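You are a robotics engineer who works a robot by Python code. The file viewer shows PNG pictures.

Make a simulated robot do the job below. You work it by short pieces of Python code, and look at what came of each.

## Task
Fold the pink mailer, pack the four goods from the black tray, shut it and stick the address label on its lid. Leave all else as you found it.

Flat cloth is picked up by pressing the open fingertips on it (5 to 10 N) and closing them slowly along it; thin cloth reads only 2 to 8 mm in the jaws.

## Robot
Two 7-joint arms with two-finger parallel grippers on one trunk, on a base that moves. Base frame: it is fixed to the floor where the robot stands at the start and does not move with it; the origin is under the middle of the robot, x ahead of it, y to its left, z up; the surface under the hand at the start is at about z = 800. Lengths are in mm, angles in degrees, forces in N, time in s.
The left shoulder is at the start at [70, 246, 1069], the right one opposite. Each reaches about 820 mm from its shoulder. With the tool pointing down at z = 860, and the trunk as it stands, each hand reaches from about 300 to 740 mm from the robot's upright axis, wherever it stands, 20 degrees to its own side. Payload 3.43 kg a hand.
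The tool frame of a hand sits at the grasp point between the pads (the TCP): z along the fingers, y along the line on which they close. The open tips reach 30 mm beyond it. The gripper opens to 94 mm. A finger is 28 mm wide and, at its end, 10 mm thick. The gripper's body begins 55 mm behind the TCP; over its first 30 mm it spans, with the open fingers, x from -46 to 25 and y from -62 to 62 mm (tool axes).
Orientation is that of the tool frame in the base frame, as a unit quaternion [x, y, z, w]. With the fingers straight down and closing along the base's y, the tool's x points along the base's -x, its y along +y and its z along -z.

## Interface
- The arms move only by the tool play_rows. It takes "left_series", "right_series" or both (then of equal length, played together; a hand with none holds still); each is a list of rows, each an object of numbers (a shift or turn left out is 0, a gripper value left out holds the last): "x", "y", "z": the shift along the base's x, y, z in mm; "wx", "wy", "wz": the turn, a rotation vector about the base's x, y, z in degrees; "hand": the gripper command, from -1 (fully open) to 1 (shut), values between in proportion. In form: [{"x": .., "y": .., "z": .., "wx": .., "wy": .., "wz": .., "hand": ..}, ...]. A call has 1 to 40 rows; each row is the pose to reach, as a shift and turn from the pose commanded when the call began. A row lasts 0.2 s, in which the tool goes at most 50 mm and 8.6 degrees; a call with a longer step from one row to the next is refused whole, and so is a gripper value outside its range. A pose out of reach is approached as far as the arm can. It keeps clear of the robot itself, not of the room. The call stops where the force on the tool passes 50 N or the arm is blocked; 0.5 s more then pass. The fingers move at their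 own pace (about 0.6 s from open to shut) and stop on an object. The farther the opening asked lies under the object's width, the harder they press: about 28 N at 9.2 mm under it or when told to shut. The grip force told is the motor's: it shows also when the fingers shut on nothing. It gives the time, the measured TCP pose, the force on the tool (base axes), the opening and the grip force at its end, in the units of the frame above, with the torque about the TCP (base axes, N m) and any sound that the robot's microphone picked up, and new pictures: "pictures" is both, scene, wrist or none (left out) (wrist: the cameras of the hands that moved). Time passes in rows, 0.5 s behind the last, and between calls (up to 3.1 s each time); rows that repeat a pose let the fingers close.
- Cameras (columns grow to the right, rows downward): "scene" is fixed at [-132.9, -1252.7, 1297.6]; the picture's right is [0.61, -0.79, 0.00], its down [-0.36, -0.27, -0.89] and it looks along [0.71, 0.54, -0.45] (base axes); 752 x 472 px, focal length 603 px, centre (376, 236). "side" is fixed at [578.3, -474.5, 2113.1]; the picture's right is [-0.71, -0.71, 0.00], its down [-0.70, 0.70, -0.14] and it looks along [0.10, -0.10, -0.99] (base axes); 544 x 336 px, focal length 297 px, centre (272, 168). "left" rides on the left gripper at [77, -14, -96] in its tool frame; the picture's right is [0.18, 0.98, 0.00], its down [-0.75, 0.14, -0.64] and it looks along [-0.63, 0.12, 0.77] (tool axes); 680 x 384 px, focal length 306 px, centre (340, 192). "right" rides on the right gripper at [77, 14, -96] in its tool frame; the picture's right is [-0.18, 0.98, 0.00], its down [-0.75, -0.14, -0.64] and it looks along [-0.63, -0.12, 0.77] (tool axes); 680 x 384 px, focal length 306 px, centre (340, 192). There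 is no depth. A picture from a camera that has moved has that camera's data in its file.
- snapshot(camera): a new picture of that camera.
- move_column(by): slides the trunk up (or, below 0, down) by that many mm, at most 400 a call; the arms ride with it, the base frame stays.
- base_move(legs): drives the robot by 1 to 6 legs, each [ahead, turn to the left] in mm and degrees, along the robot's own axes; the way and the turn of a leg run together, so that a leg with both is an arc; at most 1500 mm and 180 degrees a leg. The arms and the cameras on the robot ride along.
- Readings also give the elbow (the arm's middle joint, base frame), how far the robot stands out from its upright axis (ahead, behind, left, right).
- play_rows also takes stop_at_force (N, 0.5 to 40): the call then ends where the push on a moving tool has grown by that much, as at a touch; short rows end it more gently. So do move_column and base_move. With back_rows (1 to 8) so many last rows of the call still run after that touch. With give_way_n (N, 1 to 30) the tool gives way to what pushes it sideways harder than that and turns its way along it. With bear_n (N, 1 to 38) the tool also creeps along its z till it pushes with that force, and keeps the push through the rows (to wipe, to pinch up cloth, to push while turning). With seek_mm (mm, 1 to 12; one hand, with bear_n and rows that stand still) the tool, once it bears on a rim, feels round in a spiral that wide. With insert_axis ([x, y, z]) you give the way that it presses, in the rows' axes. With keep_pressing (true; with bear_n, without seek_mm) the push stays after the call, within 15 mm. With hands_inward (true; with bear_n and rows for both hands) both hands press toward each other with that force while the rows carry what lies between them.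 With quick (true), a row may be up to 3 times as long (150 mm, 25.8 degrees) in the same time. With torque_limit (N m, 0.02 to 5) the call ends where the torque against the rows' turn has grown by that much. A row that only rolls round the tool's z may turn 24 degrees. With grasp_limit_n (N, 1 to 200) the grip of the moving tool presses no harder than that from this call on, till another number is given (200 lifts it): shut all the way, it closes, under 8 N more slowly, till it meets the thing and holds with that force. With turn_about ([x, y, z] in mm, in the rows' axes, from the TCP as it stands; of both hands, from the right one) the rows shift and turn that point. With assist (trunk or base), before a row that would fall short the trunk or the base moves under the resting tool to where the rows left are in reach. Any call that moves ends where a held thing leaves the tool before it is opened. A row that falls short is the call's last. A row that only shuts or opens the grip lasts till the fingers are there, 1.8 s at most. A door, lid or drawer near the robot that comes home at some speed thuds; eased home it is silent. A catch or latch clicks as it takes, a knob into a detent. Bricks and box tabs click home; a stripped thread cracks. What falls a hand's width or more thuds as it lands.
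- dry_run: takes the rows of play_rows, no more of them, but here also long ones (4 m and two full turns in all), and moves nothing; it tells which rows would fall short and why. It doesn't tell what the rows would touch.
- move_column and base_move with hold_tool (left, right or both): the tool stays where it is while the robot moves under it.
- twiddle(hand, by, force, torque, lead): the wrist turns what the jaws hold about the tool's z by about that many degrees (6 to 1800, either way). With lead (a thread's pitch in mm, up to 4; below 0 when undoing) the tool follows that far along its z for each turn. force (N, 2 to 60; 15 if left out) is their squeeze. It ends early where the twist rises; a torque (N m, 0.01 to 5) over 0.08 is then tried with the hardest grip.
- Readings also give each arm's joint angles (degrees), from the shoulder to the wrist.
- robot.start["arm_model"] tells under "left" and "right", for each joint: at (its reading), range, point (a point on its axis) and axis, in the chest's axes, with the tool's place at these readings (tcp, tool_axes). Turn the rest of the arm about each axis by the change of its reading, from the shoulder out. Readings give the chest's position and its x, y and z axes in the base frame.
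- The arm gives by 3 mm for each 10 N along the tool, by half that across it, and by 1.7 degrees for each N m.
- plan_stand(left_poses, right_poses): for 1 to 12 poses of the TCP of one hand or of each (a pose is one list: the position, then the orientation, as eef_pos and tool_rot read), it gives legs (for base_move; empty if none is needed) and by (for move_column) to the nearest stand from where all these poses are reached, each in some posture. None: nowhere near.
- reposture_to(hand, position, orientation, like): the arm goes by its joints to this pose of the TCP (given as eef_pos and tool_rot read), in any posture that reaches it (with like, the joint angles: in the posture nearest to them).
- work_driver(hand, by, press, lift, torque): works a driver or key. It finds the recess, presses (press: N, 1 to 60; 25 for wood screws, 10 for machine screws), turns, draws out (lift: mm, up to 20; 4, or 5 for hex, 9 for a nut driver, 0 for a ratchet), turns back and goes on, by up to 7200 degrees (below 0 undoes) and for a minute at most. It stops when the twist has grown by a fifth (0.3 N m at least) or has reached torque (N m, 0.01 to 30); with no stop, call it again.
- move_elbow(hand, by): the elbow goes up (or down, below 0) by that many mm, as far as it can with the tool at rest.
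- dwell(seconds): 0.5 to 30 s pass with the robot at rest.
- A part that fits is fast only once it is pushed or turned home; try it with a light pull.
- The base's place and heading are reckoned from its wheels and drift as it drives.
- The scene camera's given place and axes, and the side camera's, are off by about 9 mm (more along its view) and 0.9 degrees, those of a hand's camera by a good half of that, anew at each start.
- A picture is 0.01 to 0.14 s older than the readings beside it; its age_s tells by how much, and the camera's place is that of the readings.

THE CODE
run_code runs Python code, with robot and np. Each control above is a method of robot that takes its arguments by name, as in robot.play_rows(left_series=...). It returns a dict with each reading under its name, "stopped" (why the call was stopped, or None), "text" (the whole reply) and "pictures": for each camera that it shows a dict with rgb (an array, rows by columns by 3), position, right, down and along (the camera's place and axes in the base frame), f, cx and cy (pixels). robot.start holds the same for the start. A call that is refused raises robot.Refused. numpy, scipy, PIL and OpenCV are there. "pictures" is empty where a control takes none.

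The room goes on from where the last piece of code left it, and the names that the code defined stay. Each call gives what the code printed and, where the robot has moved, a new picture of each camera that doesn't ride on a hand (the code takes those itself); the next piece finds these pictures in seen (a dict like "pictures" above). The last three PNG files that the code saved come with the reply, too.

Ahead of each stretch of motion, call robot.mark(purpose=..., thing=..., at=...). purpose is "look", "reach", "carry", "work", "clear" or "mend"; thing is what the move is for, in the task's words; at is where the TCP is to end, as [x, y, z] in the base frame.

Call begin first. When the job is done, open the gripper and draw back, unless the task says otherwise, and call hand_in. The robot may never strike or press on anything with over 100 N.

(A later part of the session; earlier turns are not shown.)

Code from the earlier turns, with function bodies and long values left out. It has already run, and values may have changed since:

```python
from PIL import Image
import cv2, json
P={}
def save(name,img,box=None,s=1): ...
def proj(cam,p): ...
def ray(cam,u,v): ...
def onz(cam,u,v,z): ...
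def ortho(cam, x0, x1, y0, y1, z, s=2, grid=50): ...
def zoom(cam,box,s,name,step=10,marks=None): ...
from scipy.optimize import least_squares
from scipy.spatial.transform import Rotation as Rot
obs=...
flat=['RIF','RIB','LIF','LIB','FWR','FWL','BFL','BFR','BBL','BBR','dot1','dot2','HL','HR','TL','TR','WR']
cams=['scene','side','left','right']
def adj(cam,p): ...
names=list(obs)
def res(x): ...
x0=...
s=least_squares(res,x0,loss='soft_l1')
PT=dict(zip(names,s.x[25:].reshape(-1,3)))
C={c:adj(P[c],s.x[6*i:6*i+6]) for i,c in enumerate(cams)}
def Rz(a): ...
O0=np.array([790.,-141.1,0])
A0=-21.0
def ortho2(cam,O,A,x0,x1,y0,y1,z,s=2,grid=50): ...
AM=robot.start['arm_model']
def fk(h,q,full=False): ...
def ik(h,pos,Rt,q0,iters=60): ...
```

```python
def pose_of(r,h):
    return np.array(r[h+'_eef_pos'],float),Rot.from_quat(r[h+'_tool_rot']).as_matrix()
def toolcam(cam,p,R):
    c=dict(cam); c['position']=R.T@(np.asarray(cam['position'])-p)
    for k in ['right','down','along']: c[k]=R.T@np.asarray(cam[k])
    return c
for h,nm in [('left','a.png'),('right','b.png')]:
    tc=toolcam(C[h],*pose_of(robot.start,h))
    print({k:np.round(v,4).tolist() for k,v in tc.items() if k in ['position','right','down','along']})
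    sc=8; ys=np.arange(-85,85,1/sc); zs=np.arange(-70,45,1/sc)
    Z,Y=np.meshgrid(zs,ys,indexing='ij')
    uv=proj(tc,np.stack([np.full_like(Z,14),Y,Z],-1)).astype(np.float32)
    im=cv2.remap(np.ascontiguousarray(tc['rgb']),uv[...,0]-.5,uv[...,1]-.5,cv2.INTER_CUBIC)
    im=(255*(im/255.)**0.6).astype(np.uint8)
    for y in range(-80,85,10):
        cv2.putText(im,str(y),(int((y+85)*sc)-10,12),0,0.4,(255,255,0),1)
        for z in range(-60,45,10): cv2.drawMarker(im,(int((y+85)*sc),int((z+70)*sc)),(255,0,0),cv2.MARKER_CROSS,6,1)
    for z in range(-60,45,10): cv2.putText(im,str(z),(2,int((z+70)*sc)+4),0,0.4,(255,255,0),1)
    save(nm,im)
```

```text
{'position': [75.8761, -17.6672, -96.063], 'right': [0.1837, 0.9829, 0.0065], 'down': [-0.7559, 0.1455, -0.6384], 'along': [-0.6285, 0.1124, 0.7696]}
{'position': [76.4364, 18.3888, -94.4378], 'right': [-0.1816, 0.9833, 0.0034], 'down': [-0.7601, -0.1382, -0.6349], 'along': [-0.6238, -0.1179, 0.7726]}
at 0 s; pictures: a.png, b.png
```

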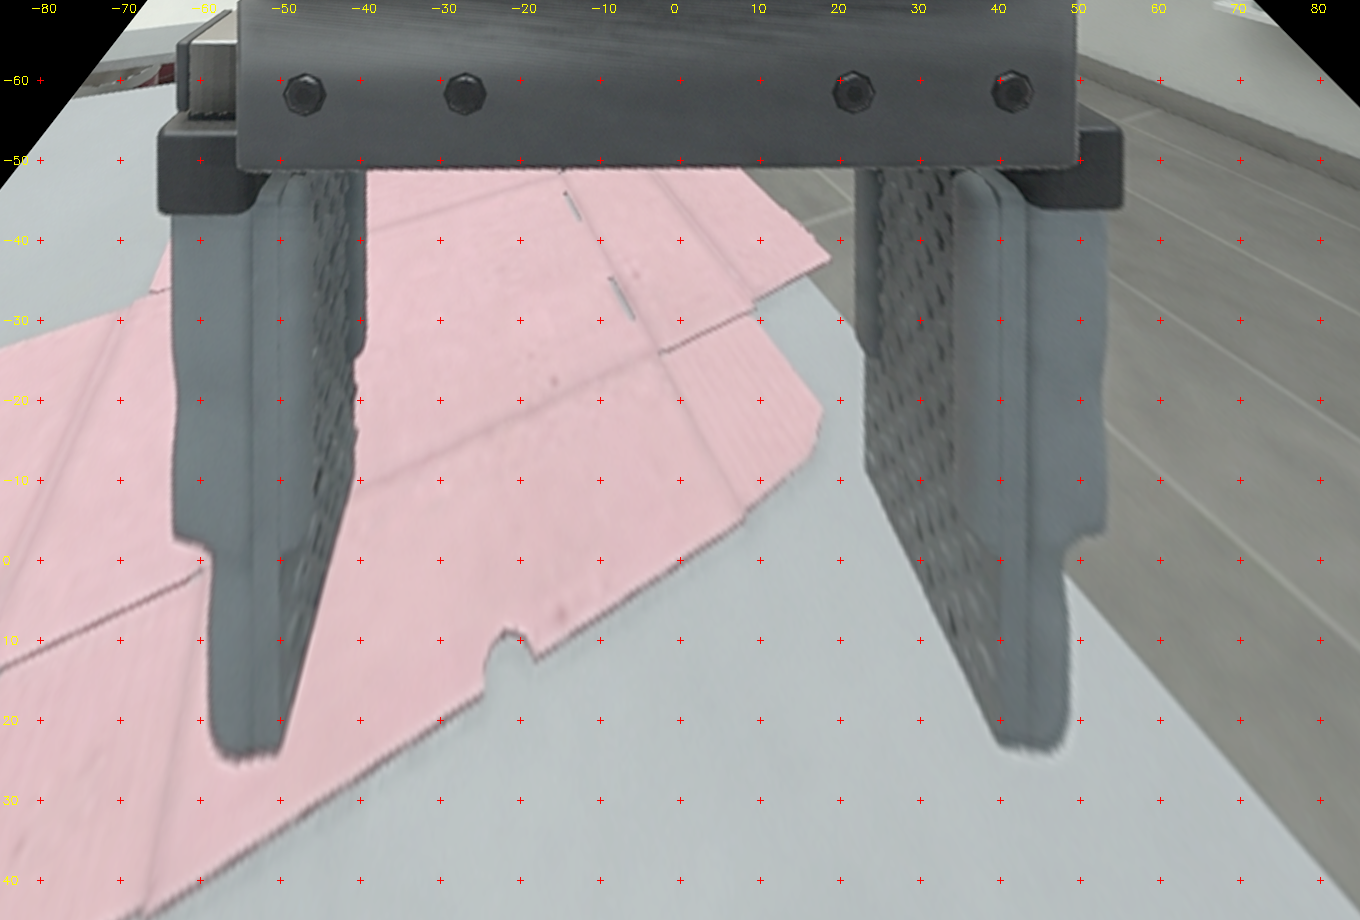

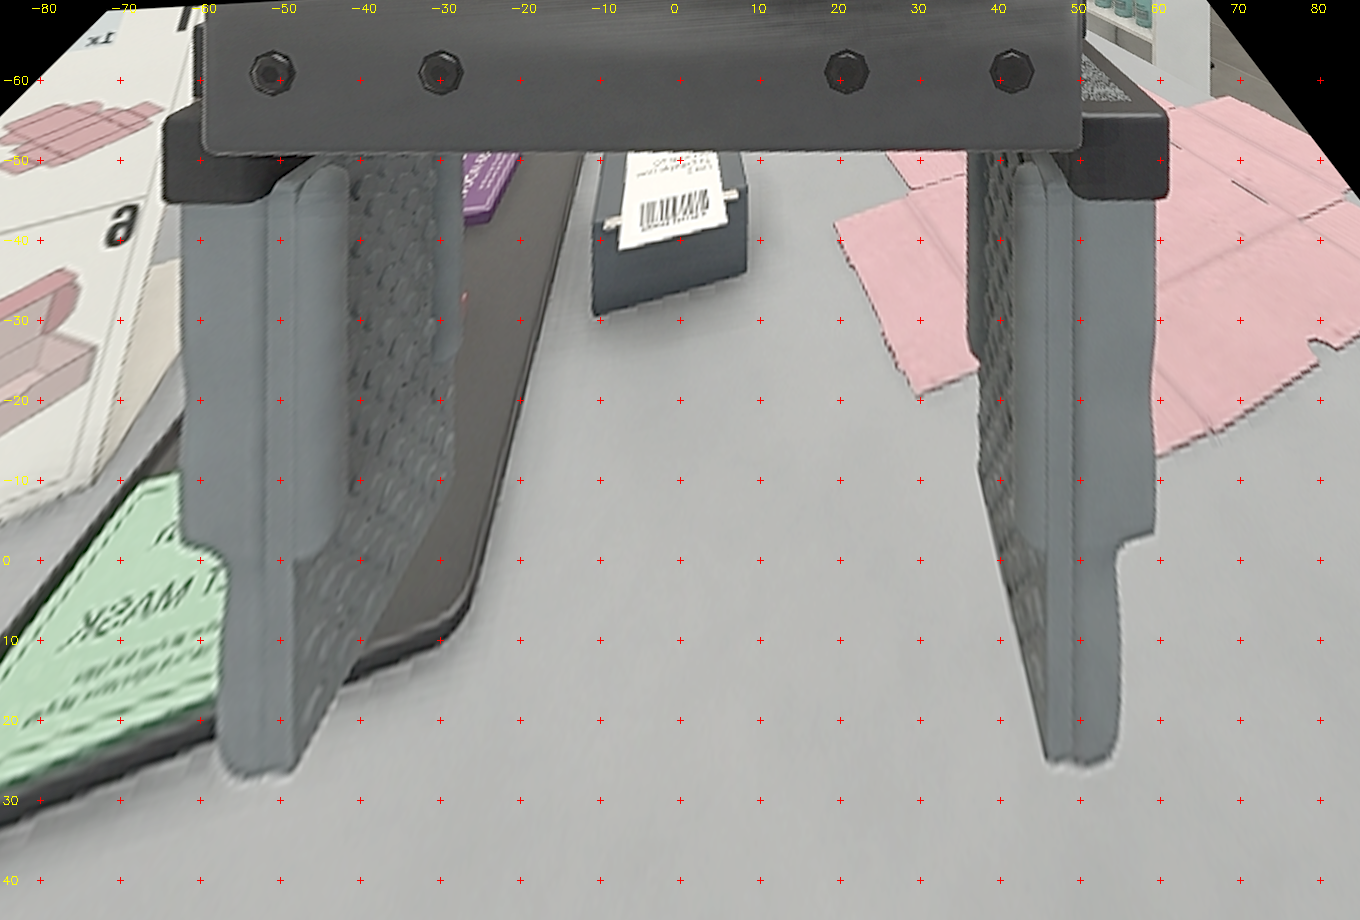

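```python
NOM={h:toolcam(P[h],*pose_of(robot.start,h)) for h in ['left','right']}
for h in NOM: NOM[h].pop('rgb')
def handcam(h,p,R,cal,rgb=None):
    t=adj(NOM[h],cal); c=dict(t); c['position']=R@t['position']+p
    for k in ['right','down','along']: c[k]=R@t[k]
    c['rgb']=rgb; return c
selfobs={'left':dict(tip=[(238,108.7),(239.5,158.5),(442.3,145),(422.5,187.5)],scr=[(150.5,278.5),(247,289.5),(456.5,312.5),(533.5,321)]),
 'right':dict(tip=[(222,148.5),(244,193.5),(432,114.5),(431.3,168.5)],scr=[(101.5,341.5),(183,334.5),(405.5,315),(509,306)])}
def selfres(h,cal,g):
    w,t,xs,y1,y2,zs=g; c=adj(NOM[h],cal); r=[]
    for p,uv in zip([(w,-47,t),(-w,-47,t),(w,47,t),(-w,47,t)],selfobs[h]['tip']): r+=list((proj(c,p)-uv)/1.0)
    for p,uv in zip([(xs,-y1,zs),(xs,-y2,zs),(xs,y2,zs),(xs,y1,zs)],selfobs[h]['scr']): r+=list((proj(c,p)-uv)/0.7)
    return r
POSE0={h:pose_of(robot.start,h) for h in NOM}
def mk(x):
    C={c:adj(P[c],x[6*i:6*i+6]) for i,c in enumerate(cams[:2])}
    for i,h in [(2,'left'),(3,'right')]: C[h]=handcam(h,*POSE0[h],x[6*i:6*i+6],P[h]['rgb'])
    return C
def res(x):
    C=mk(x); zt=x[24]; g=x[25:31]; pts=x[31:].reshape(-1,3); r=[]
    for n,p in zip(names,pts):
        for c,uv in obs[n].items(): r+=list((proj(C[c],p)-uv)/0.5)
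        if n in flat: r.append((p[2]-zt-2)/(1 if n[0] in 'Bd' else 2))
        if n=='T1': r.append((p[2]-zt)/0.5)
    for i,c in enumerate(cams):
        s_=(6,0.55) if i<2 else (3,0.35)
        r+=list(x[6*i:6*i+3]/s_[0])+list(x[6*i+3:6*i+6]/s_[1])
    r.append((zt-800)/5)
    r+=selfres('left',x[12:18],g)+selfres('right',x[18:24],g)+[(g[0]-14)/1.5,(g[1]-30)/1.5,(g[2]-25)/3]
    return np.array(r)
x0=np.r_[np.zeros(24),800,14,30,25,38,21,-66,np.concatenate([PT[n] for n in names])]
s=least_squares(res,x0,loss='soft_l1')
print(s.cost,np.round(s.x[:24].reshape(4,6),2).tolist(),s.x[24:31])
PT=dict(zip(names,s.x[31:].reshape(-1,3))); C=mk(s.x)
CAL={c:s.x[6*i:6*i+6].copy() for i,c in enumerate(cams)}
print(np.array(selfres('left',CAL['left'],s.x[25:31])),np.array(selfres('right',CAL['right'],s.x[25:31])))
for n in names: print(n,PT[n],Rz(A0).T@(PT[n]-O0))
```

```text
26.21895918272708 [[5.51, -2.64, 0.22, -0.12, -0.42, -0.89], [-1.95, -1.93, 1.91, 0.31, -0.16, -0.3], [1.95, 2.51, -0.22, 0.4, 0.34, -0.22], [0.13, 3.85, 4.8, -0.1, 0.39, -0.77]] [797.7  13.4  29.3  23.5  39.   21.4 -62.8]
[ 0.2 -0.1 -0.2  0.9  0.1 -0.3 -0.5  0.8 -0.1  0.1  0.1 -0.3  0.  -0.   0.2  0. ] [-0.  -0.1 -0.1 -0.5 -0.   0.5 -0.1 -1.8  0.1  0.4  0.1  0.1  0.1 -0.1 -0.2 -0.2]
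RIF [ 620.3 -378.3  798.7] [ -73.4 -282.3  798.7]
RIB [ 757.7 -430.1  799.2] [  73.4 -281.4  799.2]
LIF [821.9 159.8 799.7] [-78.  292.3 799.7]
LIB [959.2 109.2 800.1] [ 68.2 294.3 800.1]
FWR [ 600.1 -195.6  798.9] [-157.7 -119.   798.9]
FWL [686.6  34.7 798.7] [-159.5  127.1  798.7]
BFL [758.1   9.9 799.6] [-83.9 129.5 799.6]
BFR [ 670.8 -223.1  799.5] [ -81.9 -119.3  799.5]
BBL [908.4 -47.9 800. ] [ 77.1 129.4 800. ]
BBR [ 820.1 -281.8  800.3] [  78.6 -120.6  800.3]
dot1 [743.1 -57.7 799.5] [-73.7  61.1 799.5]
dot2 [809.8   5.8 799.7] [-34.1 144.3 799.7]
HL [979.1 -81.1 800.2] [155.1 123.8 800.2]
HR [ 893.8 -306.4  799.8] [ 156.1 -117.1  799.8]
TL [1122.3 -143.5  800.2] [311.1 116.9 800.2]
TR [1044.3 -346.6  798.4] [ 311.  -100.7  798.4]
WR [ 989.4 -406.3  799.6] [ 281.2 -176.2  799.6]
T1 [571.  205.1 797.6] [-328.5  244.7  797.6]
labFL [ 669.7 -513.8  872.4] [  21.3 -391.   872.4]
labFR [ 648.1 -584.9  871. ] [  26.6 -465.1  871. ]
labBR [ 757.1 -620.3  872.5] [ 141.1 -459.1  872.5]
labBL [ 779.5 -546.9  873.4] [ 135.6 -382.6  873.4]
mFL [ 514.8 -664.7  812.1] [ -69.3 -587.4  812.1]
mFR [ 475.4 -789.4  810.2] [ -61.3 -718.   810.2]
mBR [ 572.1 -818.9  811.1] [  39.5 -710.9  811.1]
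mBL [ 610.9 -694.9  812. ] [  31.3 -581.2  812. ]
rFL [ 621.6 -700.6  814.2] [  43.3 -582.7  814.2]
rFR [ 605.  -767.7  813.7] [  51.9 -651.3  813.7]
rBR [ 658.9 -781.7  812.8] [ 107.1 -645.1  812.8]
rBL [ 676.5 -714.1  814.1] [  99.4 -575.6  814.1]
yFL [ 692.6 -750.   813.6] [ 127.3 -603.3  813.6]
yBL [ 738.6 -769.   814.1] [ 177.1 -604.6  814.1]
pFL [ 756.9 -751.5  814.3] [ 187.8 -581.8  814.3]
dBR [ 774.9 -647.9  870.1] [ 167.6 -478.5  870.1]
dBL [ 811.3 -536.3  870.5] [ 161.5 -361.3  870.5]
dFR [ 672.1 -616.6  869.8] [  60.4 -486.2  869.8]
at 0 s; pictures: none, as the robot has not moved
```

```python
for nm,uv in dict(farL=(94,184.4),nearR=(461,158),farR=(383,35)).items():
    p=onz(C['side'],*uv,798); d=p-PT['T1']; print(nm,p,np.degrees(np.arctan2(d[1],d[0])),np.linalg.norm(d))
def unit(v): v=np.asarray(v,float); return v/np.linalg.norm(v)
def Rx(a): return Rot.from_euler('x',a,degrees=True).as_matrix()
def Ry(a): return Rot.from_euler('y',a,degrees=True).as_matrix()
DOWN=np.diag([-1.,1,-1])
def ori(z,x):
    z=unit(z); x=np.asarray(x,float); x=unit(x-z*(x@z)); return np.stack([x,np.cross(z,x),z],1)
def mkrows(p0,R0,poses):
    out=[]
    for ps in poses:
        p,R=ps[0],ps[1]; w=np.degrees(Rot.from_matrix(R@R0.T).as_rotvec()); d=np.asarray(p)-p0
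        row=dict(x=float(d[0]),y=float(d[1]),z=float(d[2]),wx=float(w[0]),wy=float(w[1]),wz=float(w[2]))
        if len(ps)>2 and ps[2] is not None: row['hand']=float(ps[2])
        out.append(row)
    return out
# poses in box frame -> robot frame for a trial stand
def trial(h,poses,sx,sy,sh,dz=0):
    Rr=Rz(-sh); out=[]
    for p,R in poses: out.append((Rr@(np.asarray(p,float)-[sx,sy,0])+[0,0,800-dz],Rr@R))
    return out
def tip(p,R,d=30): return (np.asarray(p,float)-R[:,2]*d,R)
Rf=Rx(-90)@DOWN
def about(p,R,c,Q): c=np.asarray(c,float); return (c+Q@(np.asarray(p,float)-c),Q@R)
L=[((205,230,40),Rx(-70)@DOWN),((205,135,0),Rf)]+[about((205,135,0),Rf,(79,0,1),Ry(-a)) for a in (40,80,110)]
L+=[((60,260,130),Rx(-60)@DOWN),tip((95,175,30),Rx(-45)@DOWN),tip((20,110,30),Rx(-45)@DOWN),((-100,230,90),Rx(-20)@DOWN),tip((-135,70,-35),Ry(-25)@DOWN),tip((-50,70,40),Ry(-15)@DOWN),tip((-95,175,30),Rx(-45)@DOWN),tip((0,260,-30),Rx(-50)@DOWN),tip((0,122,20),DOWN)]
for st in [(-450,0,0,0),(-470,0,-10,0)]:
    r=robot.dry_run(left_series=mkrows(*POSE0['left'],trial('left',L,*st)))
    print(st,r['text'])
print(r.keys())
```

```text
farL [1220.8   11.3  798. ] -16.610722703078267 678.1441736754672
nearR [  140.2 -1227.1   798. ] -106.7379162389914 1495.6177935957835
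farR [  784.3 -1424.    798. ] -82.54032126323577 1643.0351752242339
(-450, 0, 0, 0) left hand would fall short: row 2, 3, 10, 11 (row 2: the arm is stretched; short by 102.0 mm and 20.0 degrees; another posture of the arm reaches the last pose; with assist the robot looks for a place from which the rows are in reach)
(-470, 0, -10, 0) left hand would fall short: row 2, 10, 11 (row 2: the arm is stretched; short by 10.0 mm and 2.0 degrees; another posture of the arm reaches the last pose; with assist the robot looks for a place from which the rows are in reach)
dict_keys(['stopped', 'text', 'left hand would fall short', 'pictures'])
at 0 s; pictures: scene, side
```

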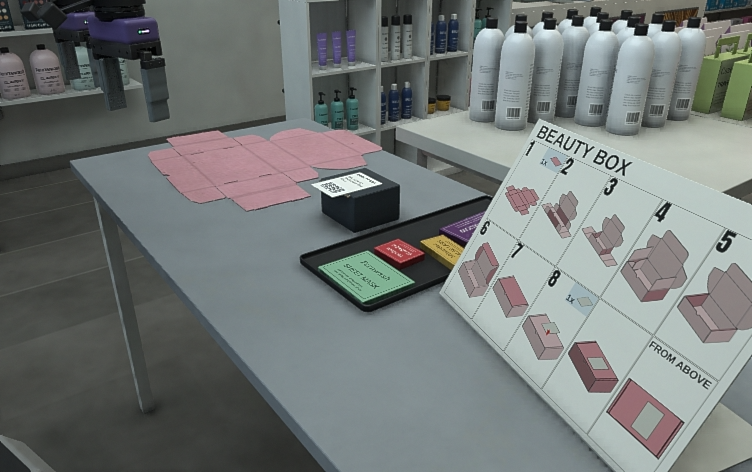

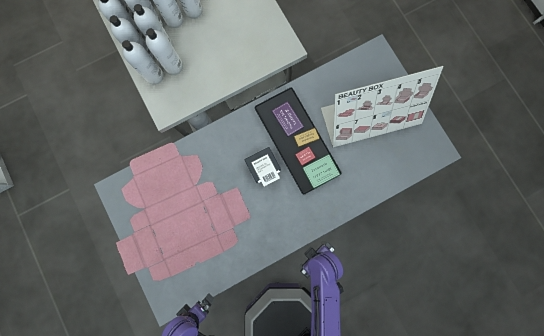

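```python
def dry(h,poses,P0=None):
    P0=P0 or POSE0[h]
    r=robot.dry_run(**{h+'_series':mkrows(*P0,poses)})
    return r['text']
for st in [(-470,0,-10,0),(-470,0,-10,100),(-500,0,-10,0),(-500,-60,-15,0),(-520,-60,-15,-60)]:
  for nm,R1,R2 in [('camrobot',Ry(-25)@DOWN,Ry(-15)@DOWN),('camleft',Ry(-25)@Rz(-90)@DOWN,Ry(-15)@Rz(-90)@DOWN),('side',Rz(35)@Rx(-55)@DOWN,Rz(35)@Rx(-45)@DOWN)]:
    L=[((-60,200,120),R2),tip((-135,90,-35),R1),tip((-50,70,40),R2)]
    print(st,nm,dry('left',trial('left',L,*st))[:170])
```

```text
(-470, 0, -10, 0) camrobot left hand would fall short: row 2, 3 (row 2: joint 1, 4 at its end (1 is at the shoulder); short by 190.0 mm and 11.0 degrees; another posture of the arm reaches the last
(-470, 0, -10, 0) camleft left hand would fall short: row 2, 3 (row 2: joint 1, 4 at its end (1 is at the shoulder); short by 189.0 mm and 11.0 degrees; another posture of the arm reaches the last
(-470, 0, -10, 0) side left hand would fall short: row 1, 2, 3 (row 1: joint 4 at its end (1 is at the shoulder); short by 56.0 mm and 9.0 degrees; the last pose is in reach with the trunk move
(-470, 0, -10, 100) camrobot left hand would fall short: row 2 (row 2: joint 4 at its end (1 is at the shoulder); short by 166.0 mm and 9.0 degrees; another posture of the arm reaches the last pose; 
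(-470, 0, -10, 100) camleft left hand would fall short: row 2 (row 2: joint 4 at its end (1 is at the shoulder); short by 165.0 mm and 9.0 degrees; the last pose is in reach with the trunk moved by 
(-470, 0, -10, 100) side every row is in reach
(-500, 0, -10, 0) camrobot left hand would fall short: row 2, 3 (row 2: joint 4 at its end (1 is at the shoulder); short by 135.0 mm and 7.0 degrees; another posture of the arm reaches the last pos
(-500, 0, -10, 0) camleft left hand would fall short: row 2, 3 (row 2: joint 4 at its end (1 is at the shoulder); short by 136.0 mm and 7.0 degrees; another posture of the arm reaches the last pos
(-500, 0, -10, 0) side left hand would fall short: row 2, 3 (row 2: joint 4 at its end (1 is at the shoulder); short by 165.0 mm and 9.0 degrees; another posture of the arm reaches the last pos
(-500, -60, -15, 0) camrobot left hand would fall short: row 2, 3 (row 2: joint 4 at its end (1 is at the shoulder); short by 174.0 mm and 10.0 degrees; another posture of the arm reaches the last po
(-500, -60, -15, 0) camleft left hand would fall short: row 2, 3 (row 2: joint 4 at its end (1 is at the shoulder); short by 174.0 mm and 10.0 degrees; another posture of the arm reaches the last po
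(-500, -60, -15, 0) side left hand would fall short: row 2, 3 (row 2: joint 2, 4 at its end (1 is at the shoulder); short by 141.0 mm and 7.0 degrees; the last pose is in reach with the trunk mov
(-520, -60, -15, -60) camrobot left hand would fall short: row 2, 3 (row 2: joint 4 at its end (1 is at the shoulder); short by 138.0 mm and 7.0 degrees; another posture of the arm reaches the last pos
(-520, -60, -15, -60) camleft left hand would fall short: row 2, 3 (row 2: joint 4 at its end (1 is at the shoulder); short by 137.0 mm and 7.0 degrees; another posture of the arm reaches the last pos
(-520, -60, -15, -60) side left hand would fall short: row 2, 3 (row 2: joint 4 at its end (1 is at the shoulder); short by 125.0 mm and 7.0 degrees; another posture of the arm reaches the last pos
at 0 s; pictures: scene, side
```

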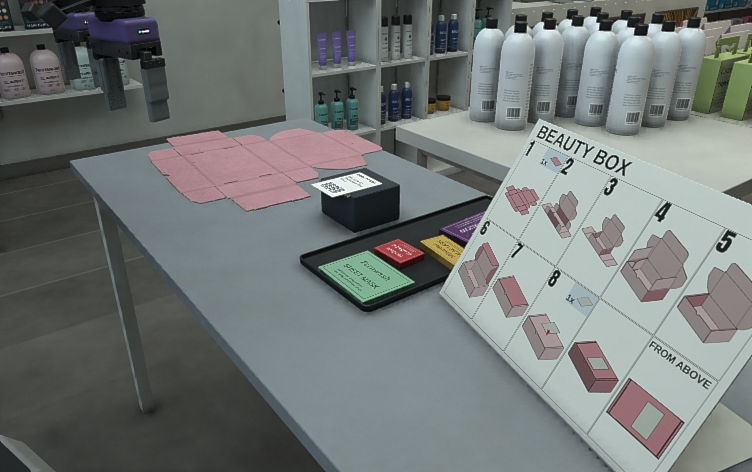

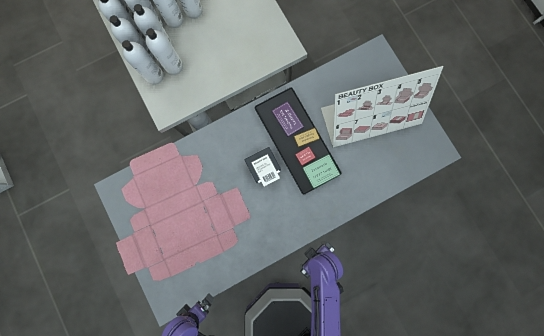

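```python
for q4 in [2,30,60,90,120,144]:
    q=np.array(AM['left']['at']); q[3]=q4
    p,R,pts,axs=fk('left',q,True); print(q4,np.linalg.norm(pts[5]-pts[1]))
p,R,pts,axs=fk('left',[0,0,0,0,0,0,0],True); print(p,R,pts,np.round(axs,2).tolist())
rng=np.random.default_rng(0)
def multi_ik(h,p,R,n=12):
    lo,hi=np.array(AM[h]['range']).T; out=[]
    for k in range(n):
        q,e,a=ik(h,p,R,rng.uniform(lo,hi) if k else AM[h]['at'],80)
        if e<1 and a<0.5: out.append(q)
    return out
st=(-470,0,-10,0)
for ps in [tip((-135,90,-35),Ry(-25)@DOWN),tip((-50,70,40),Ry(-15)@DOWN),((205,135,0),Rf)]:
    p,R=trial('left',[ps],*st)[0]; print(p,'wrist',p-190*R[:,2])
    for q in multi_ik('left',p-[0,0,1069.6],R): print('  ',q,fk('left',q,True)[2][3])
```

```text
2 624.9761712424053
30 618.2001168753607
60 570.4644682451107
90 484.1510142171722
120 365.34862263390727
144 252.76205649361762
[  70.   246.2 -813.9] [[-1. -0.  0.]
 [-0.  1. -0.]
 [-0. -0. -1.]] [[  69.9  177.2    0.1]
 [  69.8  246.4    0.2]
 [  69.9  246.5  -86.7]
 [  40.3  246.4 -289.4]
 [  69.9  246.4 -396.4]
 [  70.   246.3 -623.9]
 [  70.   246.3 -678.9]] [[0.0, -1.0, 0.0], [1.0, -0.0, 0.0], [-0.0, 0.0, 1.0], [-0.0, 1.0, -0.0], [-0.0, 0.0, 1.0], [0.0, -0.87, 0.5], [-0.0, 0.0, 1.0]]
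[301.8 144.6 792.2] wrist [222.7 130.7 964.4]
[393.8 140.5 869. ] wrist [ 345.4  132.  1052.5]
   [162.8  -5.7  21.8 134.5 -27.5 -19.9  67.7] [181.1 206.7 266.1]
   [  72.3   51.7  103.5  134.5  -72.4 -120.   130. ] [264.5 455.7 -54.7]
   [150.6  19.1  30.7 134.5 -64.2 -43.9 105.3] [228.7 326.9 230.2]
   [  77.    52.3   99.   134.5   29.4  116.4 -128.8] [266.  457.5 -40.5]
   [157.    7.4  25.7 134.5 -53.9 -31.1  93.8] [207.2 271.2 255.4]
   [167.8 -18.9  19.2 134.5  22.8 -18.   22.2] [154.3 143.4 258.8]
   [  95.3   52.3   81.5  134.5   42.1  103.1 -118.9] [269.5 457.7  14.3]
   [  72.6   51.7  103.2  134.5   26.   119.8 -131.6] [264.5 455.9 -53.7]
[641.3 250.2 800. ] wrist [608.3 437.3 800. ]
at 0 s; pictures: none, as the robot has not moved
```

```python
import io,contextlib
st=(-397,298,-35,0)
Lk=[((195,260,150),Rx(-50)@DOWN),((195,240,10),Rf),((195,135,0),Rf)]+[about((195,135,0),Rf,(79,0,1),Ry(-a)) for a in (40,80,115,90)]
Lk+=[((79,260,130),Ry(-70)@Rf),tip((95,175,30),Rx(-45)@DOWN),tip((20,110,30),Rx(-45)@DOWN),((-100,200,140),Rx(-10)@DOWN),((-190,100,80),Ry(-25)@DOWN),tip((-135,100,-35),Ry(-25)@DOWN),tip((-50,100,40),Ry(-15)@DOWN),tip((-100,175,30),DOWN),tip((-20,110,30),DOWN),tip((0,310,40),Rx(-45)@DOWN),tip((0,260,-30),Rx(-50)@DOWN),tip((0,150,100),Rx(-30)@DOWN),tip((0,122,20),DOWN)]
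Lr=trial('left',Lk,*st)
print(dry('left',Lr))
q=AM['left']['at']
for p,R in Lr:
    q,e,a=ik('left',p-[0,0,1069.6],R,q); print(p,q,round(e,1),round(a,1),round(np.linalg.norm(p-190*R[:,2]-[70,246,1069])))
Rk=[tip((640,-170,830),Rz(-21)@Ry(-25)@DOWN),tip((620,-160,800),Rz(-21)@Ry(-25)@DOWN)]+trial('right',[tip((-12,-30,5),Ry(-25)@DOWN),tip((-12,-30,5),DOWN)],*st)
print(dry('right',Rk))
```

```text
left hand would fall short: row 9, 13, 17, 18, 19 (row 9: joint 3 at its end (1 is at the shoulder); short by 50.0 mm and 41.0 degrees; another posture of the arm reaches the last pose; with assist the robot looks for a place from which the rows are in reach)
[506.7 308.4 950. ] [167.5  48.7  -9.9 112.6  21.6 -39.2   6.5] 0.0 0.0 397
[518.2 292.  810. ] [ 97.9  67.9  33.7  93.3  69.6 -65.6 -47.8] 0.0 0.0 472
[578.4 206.  800. ] [ 89.7  51.7  42.3  86.6  81.5 -60.1 -55.5] 0.0 0.0 495
[556.7 190.8 874.8] [102.9  61.2  40.8 102.8  76.2 -47.4 -99. ] 0.0 0.0 436
[500.7 151.6 915.1] [ 106.    71.    44.4  120.7   77.6  -33.5 -153.4] 0.0 0.0 362
[444.  111.9 906.6] [   7.    69.1  144.5  131.7   22.3   -7.5 -167.8] 0.1 0.0 312
[484.2 140.1 917. ] [  28.1   74.   127.8  124.5   31.4  -14.6 -139.7] 0.0 0.0 345
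[411.7 241.9 930. ] [  14.2  107.1  130.   131.9   61.5  -47.5 -124.4] 0.0 0.0 311
[461.4 198.8 851.2] [  30.9   78.1  136.4  127.5   71.7   49.6 -117.5] 0.0 0.0 331
[437.3 102.6 851.2] [ 37.2  62.7 128.  133.4  44.4  60.8 -98.1] 0.0 0.0 304
[299.5  90.1 940. ] [ 86.4  48.8 106.3 143.   56.4 113.1 -87.9] 2.6 0.5 254
[283.1 -43.5 880. ] [ 98.9  -1.2  83.1 119.6  38.  128.  -71. ] 0.0 0.0 367
[317.8 -19.2 792.2] [ 90.5   3.7  71.7 117.6  30.  117.5 -68.3] 0.0 0.0 375
[391.5  32.4 869. ] [ 96.2  24.   81.9 118.6  44.  112.4 -87.1] 0.0 0.0 371
[313.8  69.6 860. ] [ 87.6  38.9  88.1 133.8  51.9 107.9 -84.5] 0.0 0.0 302
[416.7  62.2 860. ] [ 89.7  34.3  87.1 113.6  55.1 105.7 -99.1] 0.0 0.0 393
[306.2 254.9 861.2] [  59.9  118.1   94.5  143.   113.8   37.  -157. ] 40.1 2.5 212
[333.8 215.4 789.3] [  46.6  101.3   92.   143.    77.8   12.7 -117.1] 1.6 0.1 255
[401.5 118.8 926. ] [ 71.5  65.5 113.  137.9  56.8  84.  -97.6] 0.0 0.0 282
[426.2  83.5 850. ] [  81.4   37.7   93.9  113.6   46.9  111.6 -105.8] 0.0 0.0 393
right hand would fall short: row 1, 2, 3, 4 (row 1: the arm would meet the robot's body; short by 46.0 mm and 3.0 degrees; the last pose is in reach with the trunk moved by 50.0 mm; with assist the robot looks for a place from which the rows are in reach)
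at 0 s; pictures: scene, side
```

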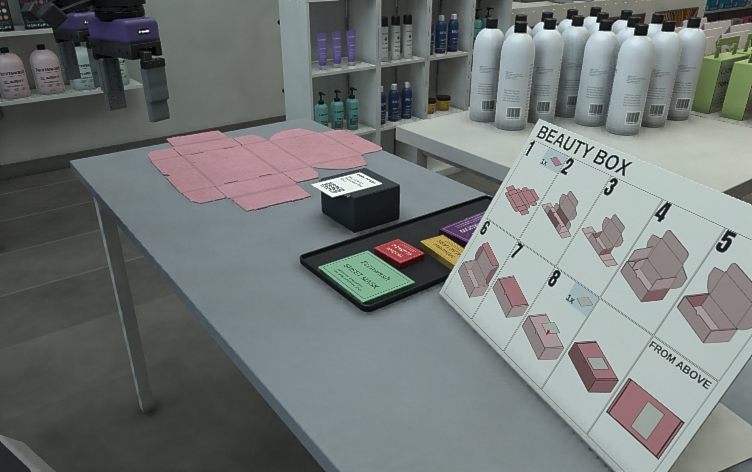

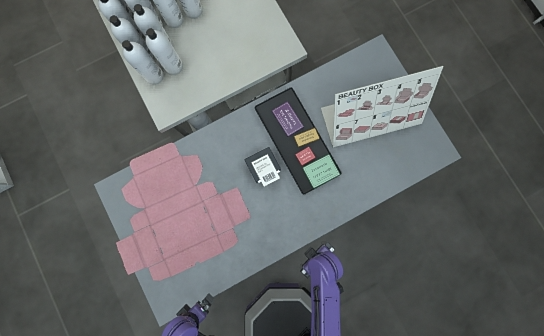

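```python
def dry2(Lp,Rp,PL=None,PR=None):
    return robot.dry_run(left_series=mkrows(*(PL or POSE0['left']),Lp),right_series=mkrows(*(PR or POSE0['right']),Rp))['text']
for cx,cy,hd in [(580,-16,35),(610,-16,35),(580,-16,25)]:
    sp=-Rz(-hd)@np.array([cx,cy,0]); st=(sp[0],sp[1],-hd,0)
    Lr=trial('left',Lk,*st)
    Rr=[tip((770-(646-cx),-165,830),Rz(-21)@Ry(-25)@DOWN),tip((770-(646-cx),-165,805),Rz(-21)@Ry(-25)@DOWN)]+trial('right',[tip((-12,-30,5),Ry(-25)@DOWN)]*8+[tip((-12,-30,5),DOWN)]*10,*st)
    print(cx,cy,hd,dry2(Lr,Rr))
    print('  L alone',dry('left',Lr))
q=AM['left']['at']
for p,R in Lr:
    q,e,a=ik('left',p-[0,0,1069.6],R,q); print(p,q,round(e,1),round(a,1),round(np.linalg.norm(p-190*R[:,2]-[70,246,1069])))
```

```text
580 -16 35 every row is in reach
  L alone every row is in reach
610 -16 35 every row is in reach
  L alone every row is in reach
580 -16 25 every row is in reach
  L alone every row is in reach
[646.8 302.1 950. ] [122.4  46.2  34.   68.9  14.2 -63.9  22.4] 0.0 0.0 549
[655.3 283.9 810. ] [ 71.4  40.9  67.8  40.9  55.  -84.5 -10.5] 0.0 0.0 605
[699.7 188.8 800. ] [ 68.5  22.6  68.9  23.9  55.7 -81.2  -9.1] 0.0 0.0 622
[675.7 177.6 874.8] [ 80.9  41.3  69.   60.2  47.2 -61.1 -58.3] 0.0 0.0 570
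[613.7 148.7 915.1] [  83.1   54.8   74.3   87.    38.9  -43.8 -105.4] 0.0 0.0 494
[550.9 119.4 906.6] [  73.    62.1   83.8  103.3   34.4  -32.4 -149.6] 0.0 0.0 435
[595.5 140.2 917. ] [  81.4   57.5   76.7   92.5   37.1  -39.9 -117.6] 0.0 0.0 475
[541.7 253.  930. ] [ 89.6  76.1  68.   98.7  33.5 -53.8 -87.3] 0.0 0.0 452
[583.2 202.  851.2] [124.6  41.5  25.9  93.9   9.8 -33.6  11.2] 0.1 0.0 470
[542.7 111.4 851.2] [126.7  34.4  28.4 105.9   8.5 -17.3  12.1] 0.0 0.0 424
[404.8 123.  940. ] [153.7  31.   34.4 125.8 -31.2 -55.9  93.7] 0.0 0.0 339
[365.5  -5.7 880. ] [159.7 -17.7  49.7 120.5 -39.  -44.9 130.3] 0.0 0.0 363
[403.9  12.2 792.2] [136.2 -16.7  40.9 114.6 -67.2 -47.  148. ] 0.2 0.0 388
[485.4  50.2 869. ] [133.2   6.1  42.3 104.6 -49.  -59.3 115.5] 0.0 0.0 430
[415.4 100.3 860. ] [134.2  22.4  41.3 117.6 -42.8 -60.4 107.4] 0.0 0.0 375
[515.4  75.2 860. ] [122.6  14.9  45.3  91.9 -34.9 -69.7  98.1] 0.0 0.0 477
[440.  284.2 861.2] [123.3  94.7  45.  121.3 -48.9 -56.2  52.4] 0.0 0.0 359
[460.4 240.5 789.3] [112.3  78.   38.1 115.2 -35.2 -29.   24.8] 0.0 0.0 386
[510.3 133.5 926. ] [136.4  43.1  38.5 111.5 -38.  -43.9  74.9] 0.0 0.0 402
[528.4  94.6 850. ] [125.6  11.4  37.   90.1 -28.3 -63.8  88.8] 0.0 0.0 484
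at 0 s; pictures: scene, side
```

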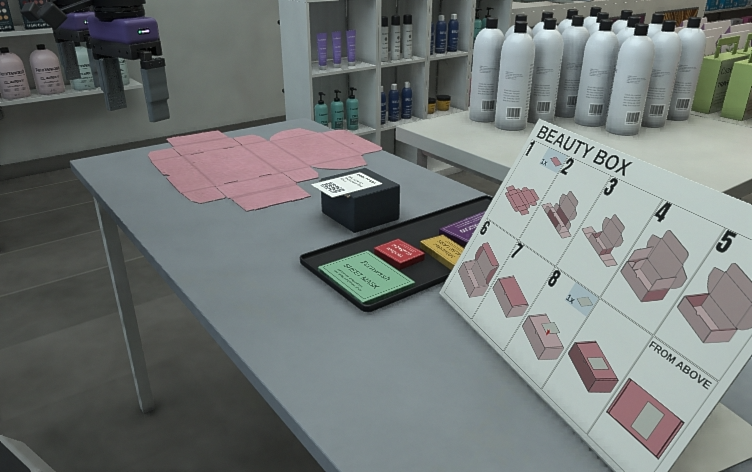

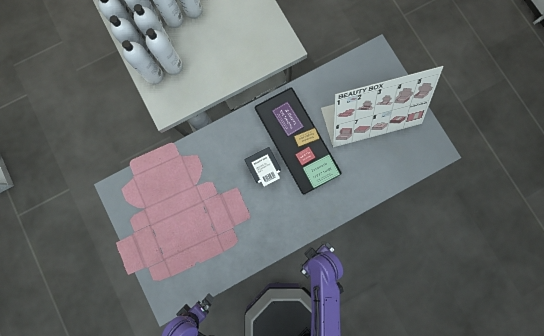

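```python
from scipy.spatial.transform import Slerp
ST={'r':robot.start}
def now(h): return pose_of(ST['r'],h)
def rep(r,hs=('left','right')):
    print('t',r.get('clock'),'stopped:',r.get('stopped'))
    for h in hs:
        print(' ',h,'p',r.get(h+'_eef_pos'),'F',r.get(h+'_force'),'M',r.get(h+'_moment'),'gap',r.get(h+'_finger_gap'),r.get(h+'_finger_force'),'q',r.get(h+'_joint angles'))
    known=('clock','left_','right_','trunk travel','robot x','stands out','chest')
    for ln in r['text'].split('\n'):
        if not ln.startswith(known): print('  *',ln)
def upd(r):
    d=dict(ST['r']); d.update(r); ST['r']=d; return r
def G(mm): return float(np.clip(1-2*mm/94.,-1,1))
def path(start,wps,v=40,w=7.5):
    # wps: (p,R[,hand[,v[,w]]]) ; returns dense poses
    p0,R0=start[0],start[1]; out=[]
    for wp in wps:
        p1,R1=np.asarray(wp[0],float),wp[1]; hd=wp[2] if len(wp)>2 else None
        vv=wp[3] if len(wp)>3 and wp[3] else v; ww=wp[4] if len(wp)>4 else w
        rv=Rot.from_matrix(R1@R0.T).as_rotvec()
        n=max(1,int(np.ceil(max(np.linalg.norm(p1-p0)/vv,np.degrees(np.linalg.norm(rv))/ww)-1e-6)))
        for k in range(1,n+1): out.append((p0+(p1-p0)*k/n,Rot.from_rotvec(rv*k/n).as_matrix()@R0,hd))
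        p0,R0=p1,R1
    return out
def flow(start,wps,v=42,w=7.5,n=None):
    # smooth curve through free air: rounded corners, eased ends
    from scipy.interpolate import PchipInterpolator as PI
    from scipy.spatial.transform import RotationSpline
    ps=[np.asarray(start[0],float)]+[np.asarray(a[0],float) for a in wps]; Rs=[start[1]]+[a[1] for a in wps]
    d=[max(np.linalg.norm(ps[i+1]-ps[i])/v,np.degrees(Rot.from_matrix(Rs[i+1]@Rs[i].T).magnitude())/w,0.3) for i in range(len(wps))]
    t=np.r_[0,np.cumsum(d)]; f=PI(t,np.array(ps)); sl=Slerp(t,Rot.from_matrix(np.array(Rs)))
    N=n or int(np.ceil(t[-1]*1.15))+1
    while True:
        u=np.arange(1,N+1)/N; u=0.7*u+0.3*(3*u**2-2*u**3); tt=np.clip(u*t[-1],0,t[-1])
        pp=f(tt); RR=sl(tt).as_matrix()
        if np.linalg.norm(np.diff(np.r_[[ps[0]],pp],axis=0),axis=1).max()<48.5 and max(np.degrees(Rot.from_matrix(b@a.T).magnitude()) for a,b in zip([Rs[0]]+list(RR[:-1]),RR))<8.4: break
        N+=1
    hd=[(wps[min(np.searchsorted(t,x-1e-6)-1,len(wps)-1)]+(None,))[2] for x in tt]
    return list(zip(pp,RR,hd))
def pad(a,n): return a+[(a[-1][0],a[-1][1],a[-1][2])]*(n-len(a))
def series(L,R):
    kw={}
    if L and R: n=max(len(L),len(R)); L=pad(L,n); R=pad(R,n)
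    if L: kw['left_series']=mkrows(*now('left'),L)
    if R: kw['right_series']=mkrows(*now('right'),R)
    return kw
def check(L=None,R=None):
    t=robot.dry_run(**series(L,R))['text']; print('dry',len(L or []),len(R or []),t); return t.startswith('every')
def play(L=None,R=None,**kw):
    r=upd(robot.play_rows(**series(L,R),**kw)); rep(r,[h for h,a in (('left',L),('right',R)) if a]); return r
HIST=[]
def shot(h):
    r=robot.snapshot(camera=h); c=r['pictures'][h]
    if h in NOM:
        # tool pose from the camera's stated pose
        Mc=np.stack([c['right'],c['down'],c['along']],1); Mn=np.stack([NOM[h][k] for k in ['right','down','along']],1)
        R=Rot.from_matrix(Mc@Mn.T).as_matrix(); p=np.asarray(c['position'])-R@NOM[h]['position']
        cc=handcam(h,p,R,CAL[h],c['rgb']); cc['tool']=(p,R)
    else: cc=adj(c,CAL[h])
    cc['name']=h; HIST.append(cc); return cc
BOX=dict(O=np.array([789.3,-135.7,798.5]),A=-20.7)
def B(p,R=None,bx=None):
    bx=bx or BOX; q=bx['O']+Rz(bx['A'])@np.asarray(p,float)
    return q if R is None else (q,Rz(bx['A'])@R)
def Bi(p,bx=None):
    bx=bx or BOX; return Rz(bx['A']).T@(np.asarray(p,float)-bx['O'])
def BT(p,R,*rest,d=30): return B(*tip(p,R,d))+tuple(rest)
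def BP(p,R,*rest): return B(p,R)+tuple(rest)
TAB=dict(O=np.array([571.,205.1,798.5]),A=-16.7)
BOX1=dict(O=B((128,-176,0),bx=TAB),A=30.); print(BOX1)
Rh=Ry(-25)@DOWN
pre=BT((0,-30,45),Rh)
robot.mark(purpose='reach',thing='pink mailer',at=pre[0].tolist())
r=upd(robot.base_move(legs=[[85,0]])); rep(r); print(r['robot x, y, heading'],r['chest position'])
Lw=flow(now('left'),[((590,170,1050),Rz(12)@Rx(-20)@DOWN),B((195,275,190),Rx(-45)@DOWN,bx=BOX1)])
Rw=flow(now('right'),[((640,-270,980),Rz(-14)@Ry(-16)@DOWN),pre],n=14)
if check(Lw,Rw): play(Lw,Rw)
cl,cr=shot('left'),shot('right')
save('a.png',cl['rgb'],None,2); save('b.png',cr['rgb'],None,2)
```

```text
{'O': array([643. ,  -0.3, 798.5]), 'A': 30.0}
t 1.5 stopped: None
  left p [605.0, -55.5, 1065.4] F [0.6, 0.0, -0.4] M [-0.02, 0.0, 0.02] gap 93.9 0.0 q [142.5, -14.7, 37.2, 59.9, 18.0, -98.4, 69.9]
  right p [453.2, -458.5, 1097.2] F [0.7, -0.1, 1.1] M [0.0, 0.01, 0.0] gap 94.2 0.1 q [169.6, -10.3, -45.6, 105.9, 41.2, -88.8, -22.7]
[84.7, -0.2, -0.2] [87.7, 0.6, 1070.0]
dry 13 14 every row is in reach
t 4.9 stopped: None
  left p [671.1, 333.7, 989.4] F [0.5, -0.3, -0.1] M [0.02, -0.01, -0.01] gap 93.9 0.0 q [147.1, 51.6, 16.0, 86.3, 7.2, -59.9, 30.1]
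  right p [764.5, -160.0, 871.1] F [0.6, 1.0, 0.5] M [-0.02, 0.03, 0.01] gap 94.2 0.0 q [125.4, -14.6, 0.9, 69.2, -0.2, -40.7, 52.8]
  * left joints allow a turn about the tool's z of: [230.0, -170.0]
  * right joints allow a turn about the tool's z of: [40.0, -260.0]
at 5 s; pictures: scene, side, a.png, b.png
```

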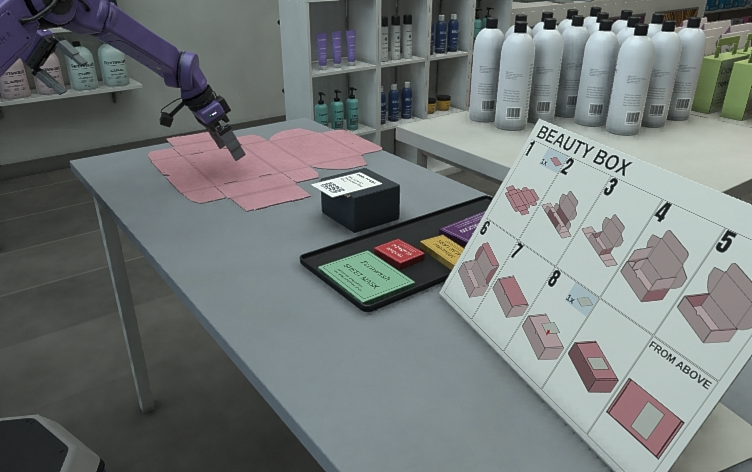

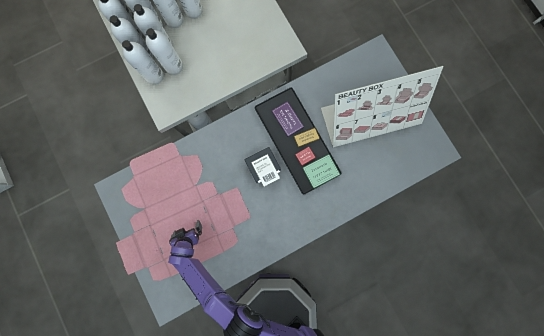

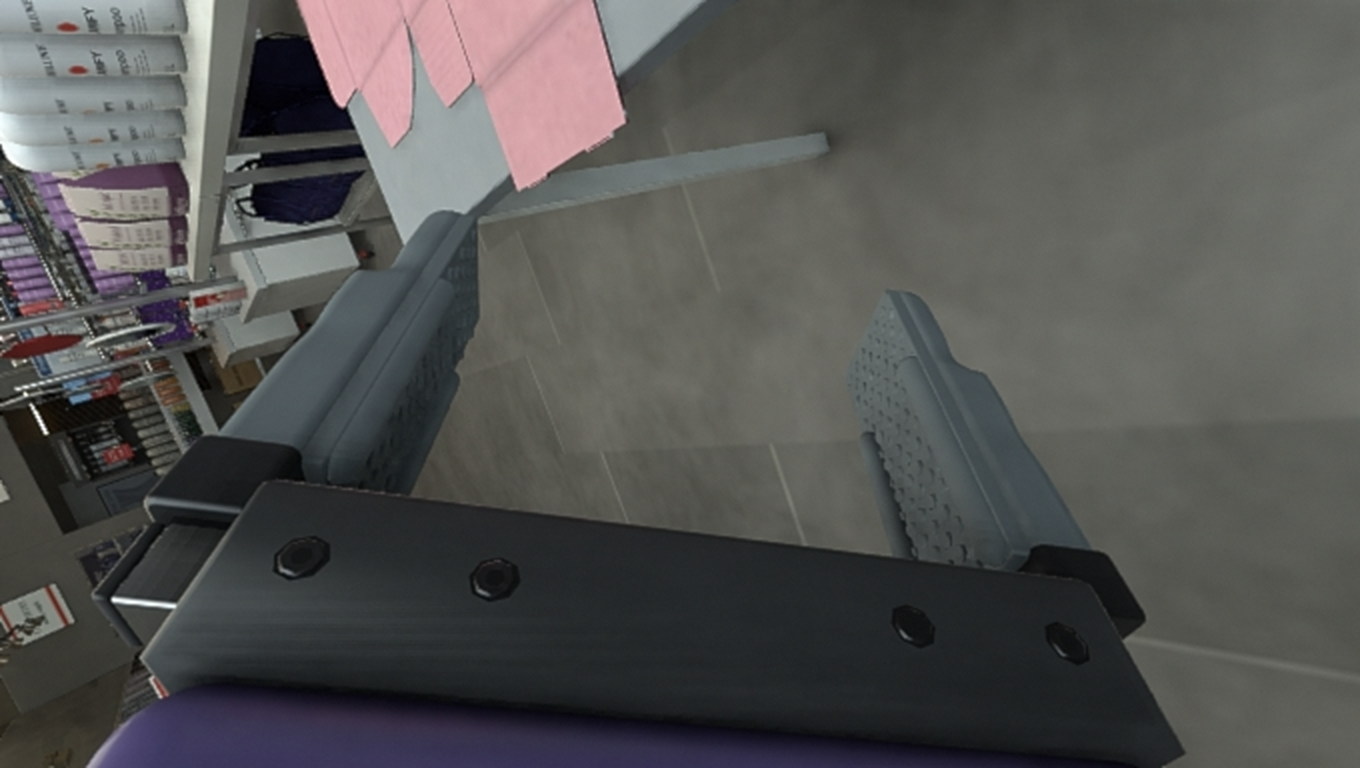

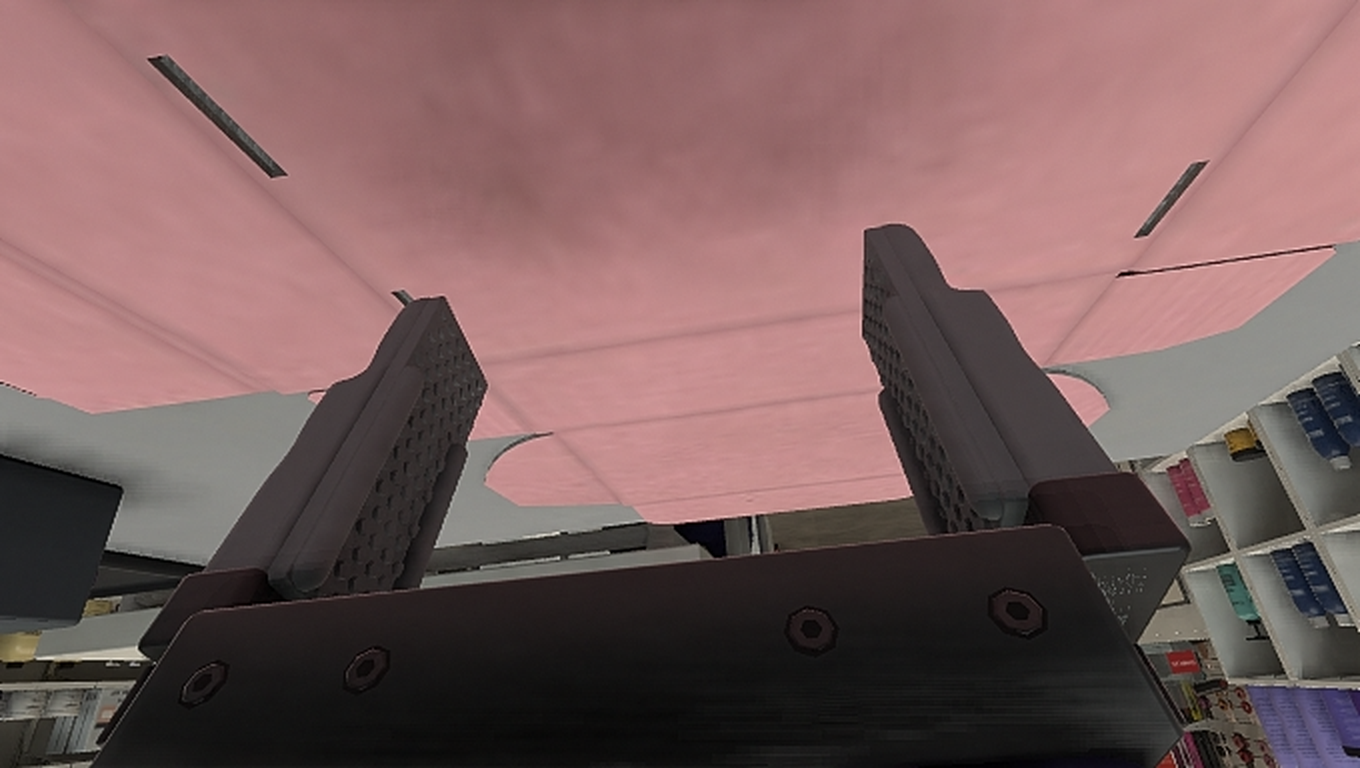

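```python
ANG0=dict(front=0,back=0,lid=0,tuck=0,eFL=0,eFR=0,eBL=0,eBR=0,wL=0,wR=0,sL=0,sR=0,iL=0,iR=0)
def panels(a,z0=1.0):
    a={**ANG0,**a}; out={}
    def child(F,org,dirv,ang):
        # F=(origin,ex,ey,ez); child frame: ex' along dirv (folded up by ang), hinge through org
        o,ex,ey,ez=F; d=dirv[0]*ex+dirv[1]*ey; h=np.cross(ez,d); c,s_=np.cos(np.radians(ang)),np.sin(np.radians(ang))
        return (o+org[0]*ex+org[1]*ey,c*d+s_*ez,h,c*ez-s_*d)
    def poly(F,pts): return np.array([F[0]+u*F[1]+v*F[2] for u,v in pts])
    F0=(np.array([0,0,z0]),*np.eye(3)); out['base']=poly(F0,[(-79,-125.5),(79,-125.5),(79,125.5),(-79,125.5)])
    ear=[(0,2),(74,2),(74,60),(50,72),(0,76)]; wing=[(0,2),(22,12),(42,30),(58,50),(69,72),(71,95),(69,125),(0,148)]
    for nm,sg,eL,eR in [('front',-1,'eFL','eFR'),('back',1,'eBL','eBR')]:
        F=child(F0,(sg*79,0),(sg,0),a[nm]); out[nm]=poly(F,[(0,-123),(78,-123),(78,123),(0,123)])
        for e,sy in [(eL,sg),(eR,-sg)]:
            E=child(F,(0,sy*123),(0,sy),a[e]); out[e]=poly(E,[(u,-sy*v) for u,v in ear])
    Fl=child(F,(78,0),(1,0),a['lid']); out['lid']=poly(Fl,[(0,-114),(155,-114),(155,114),(0,114)])
    for e,sy in [('wL',1),('wR',-1)]:
        E=child(Fl,(0,sy*114),(0,sy),a[e]); out[e]=poly(E,[(u,-sy*v) for u,v in wing])
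    Ft=child(Fl,(155,0),(1,0),a['tuck']); out['tuck']=poly(Ft,[(0,-110),(53,-110),(67,-104),(73,-90),(73,90),(67,104),(53,110),(0,110)])
    for nm,sy in [('L',1),('R',-1)]:
        F=child(F0,(0,sy*125.5),(0,sy),a['s'+nm]); out['s'+nm]=poly(F,[(0,-80),(78,-80),(78,80),(0,80)])
        F=child(F,(78,0),(1,0),a['i'+nm]/2); out['p'+nm]=poly(F,[(0,-77),(6.5,-77),(6.5,77),(0,77)])
        F=child(F,(6.5,0),(1,0),a['i'+nm]/2); out['i'+nm]=poly(F,[(0,-77),(76.5,-73.5),(76.5,73.5),(0,77)])
    return out
def line3(im,cam,p,q,s,col,off=(0,0)):
    pts=p+(q-p)*np.linspace(0,1,30)[:,None]; ok=((pts-cam['position'])@cam['along'])>15
    if ok.sum()<2: return
    uv=((proj(cam,pts[ok])-off)*s-0.5).clip(-2e4,2e4)
    cv2.polylines(im,[np.round(uv*8).astype(np.int32)],False,col,1,cv2.LINE_AA,3)
def overlay(cam,name,a=None,bx=None,box=None,s=2,only=None,flip=False,gam=1):
    im=Image.fromarray(np.asarray(cam['rgb']).astype(np.uint8)); box=box or (0,0,im.width,im.height); im=im.crop(box)
    im=np.array(im.resize((int(im.width*s),int(im.height*s)),Image.BICUBIC))
    if gam!=1: im=(255*(im/255.)**gam).astype(np.uint8)
    if a is not None:
        for k,pl in panels(a).items():
            if only and k not in only: continue
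            W=[B(p,bx=bx) for p in pl]
            for i in range(len(W)): line3(im,cam,W[i],W[(i+1)%len(W)],s,(0,255,0),box[:2])
    if flip: im=im[::-1,::-1]
    Image.fromarray(np.ascontiguousarray(im)).save(name)
overlay(cl,'a.png',{},box=(100,0,400,160),s=4); overlay(cr,'b.png',{})
cs=shot('scene'); zoom(cs,(110,20,300,200),6,'c.png')
```

```text
at 5 s; pictures: a.png, b.png, c.png
```

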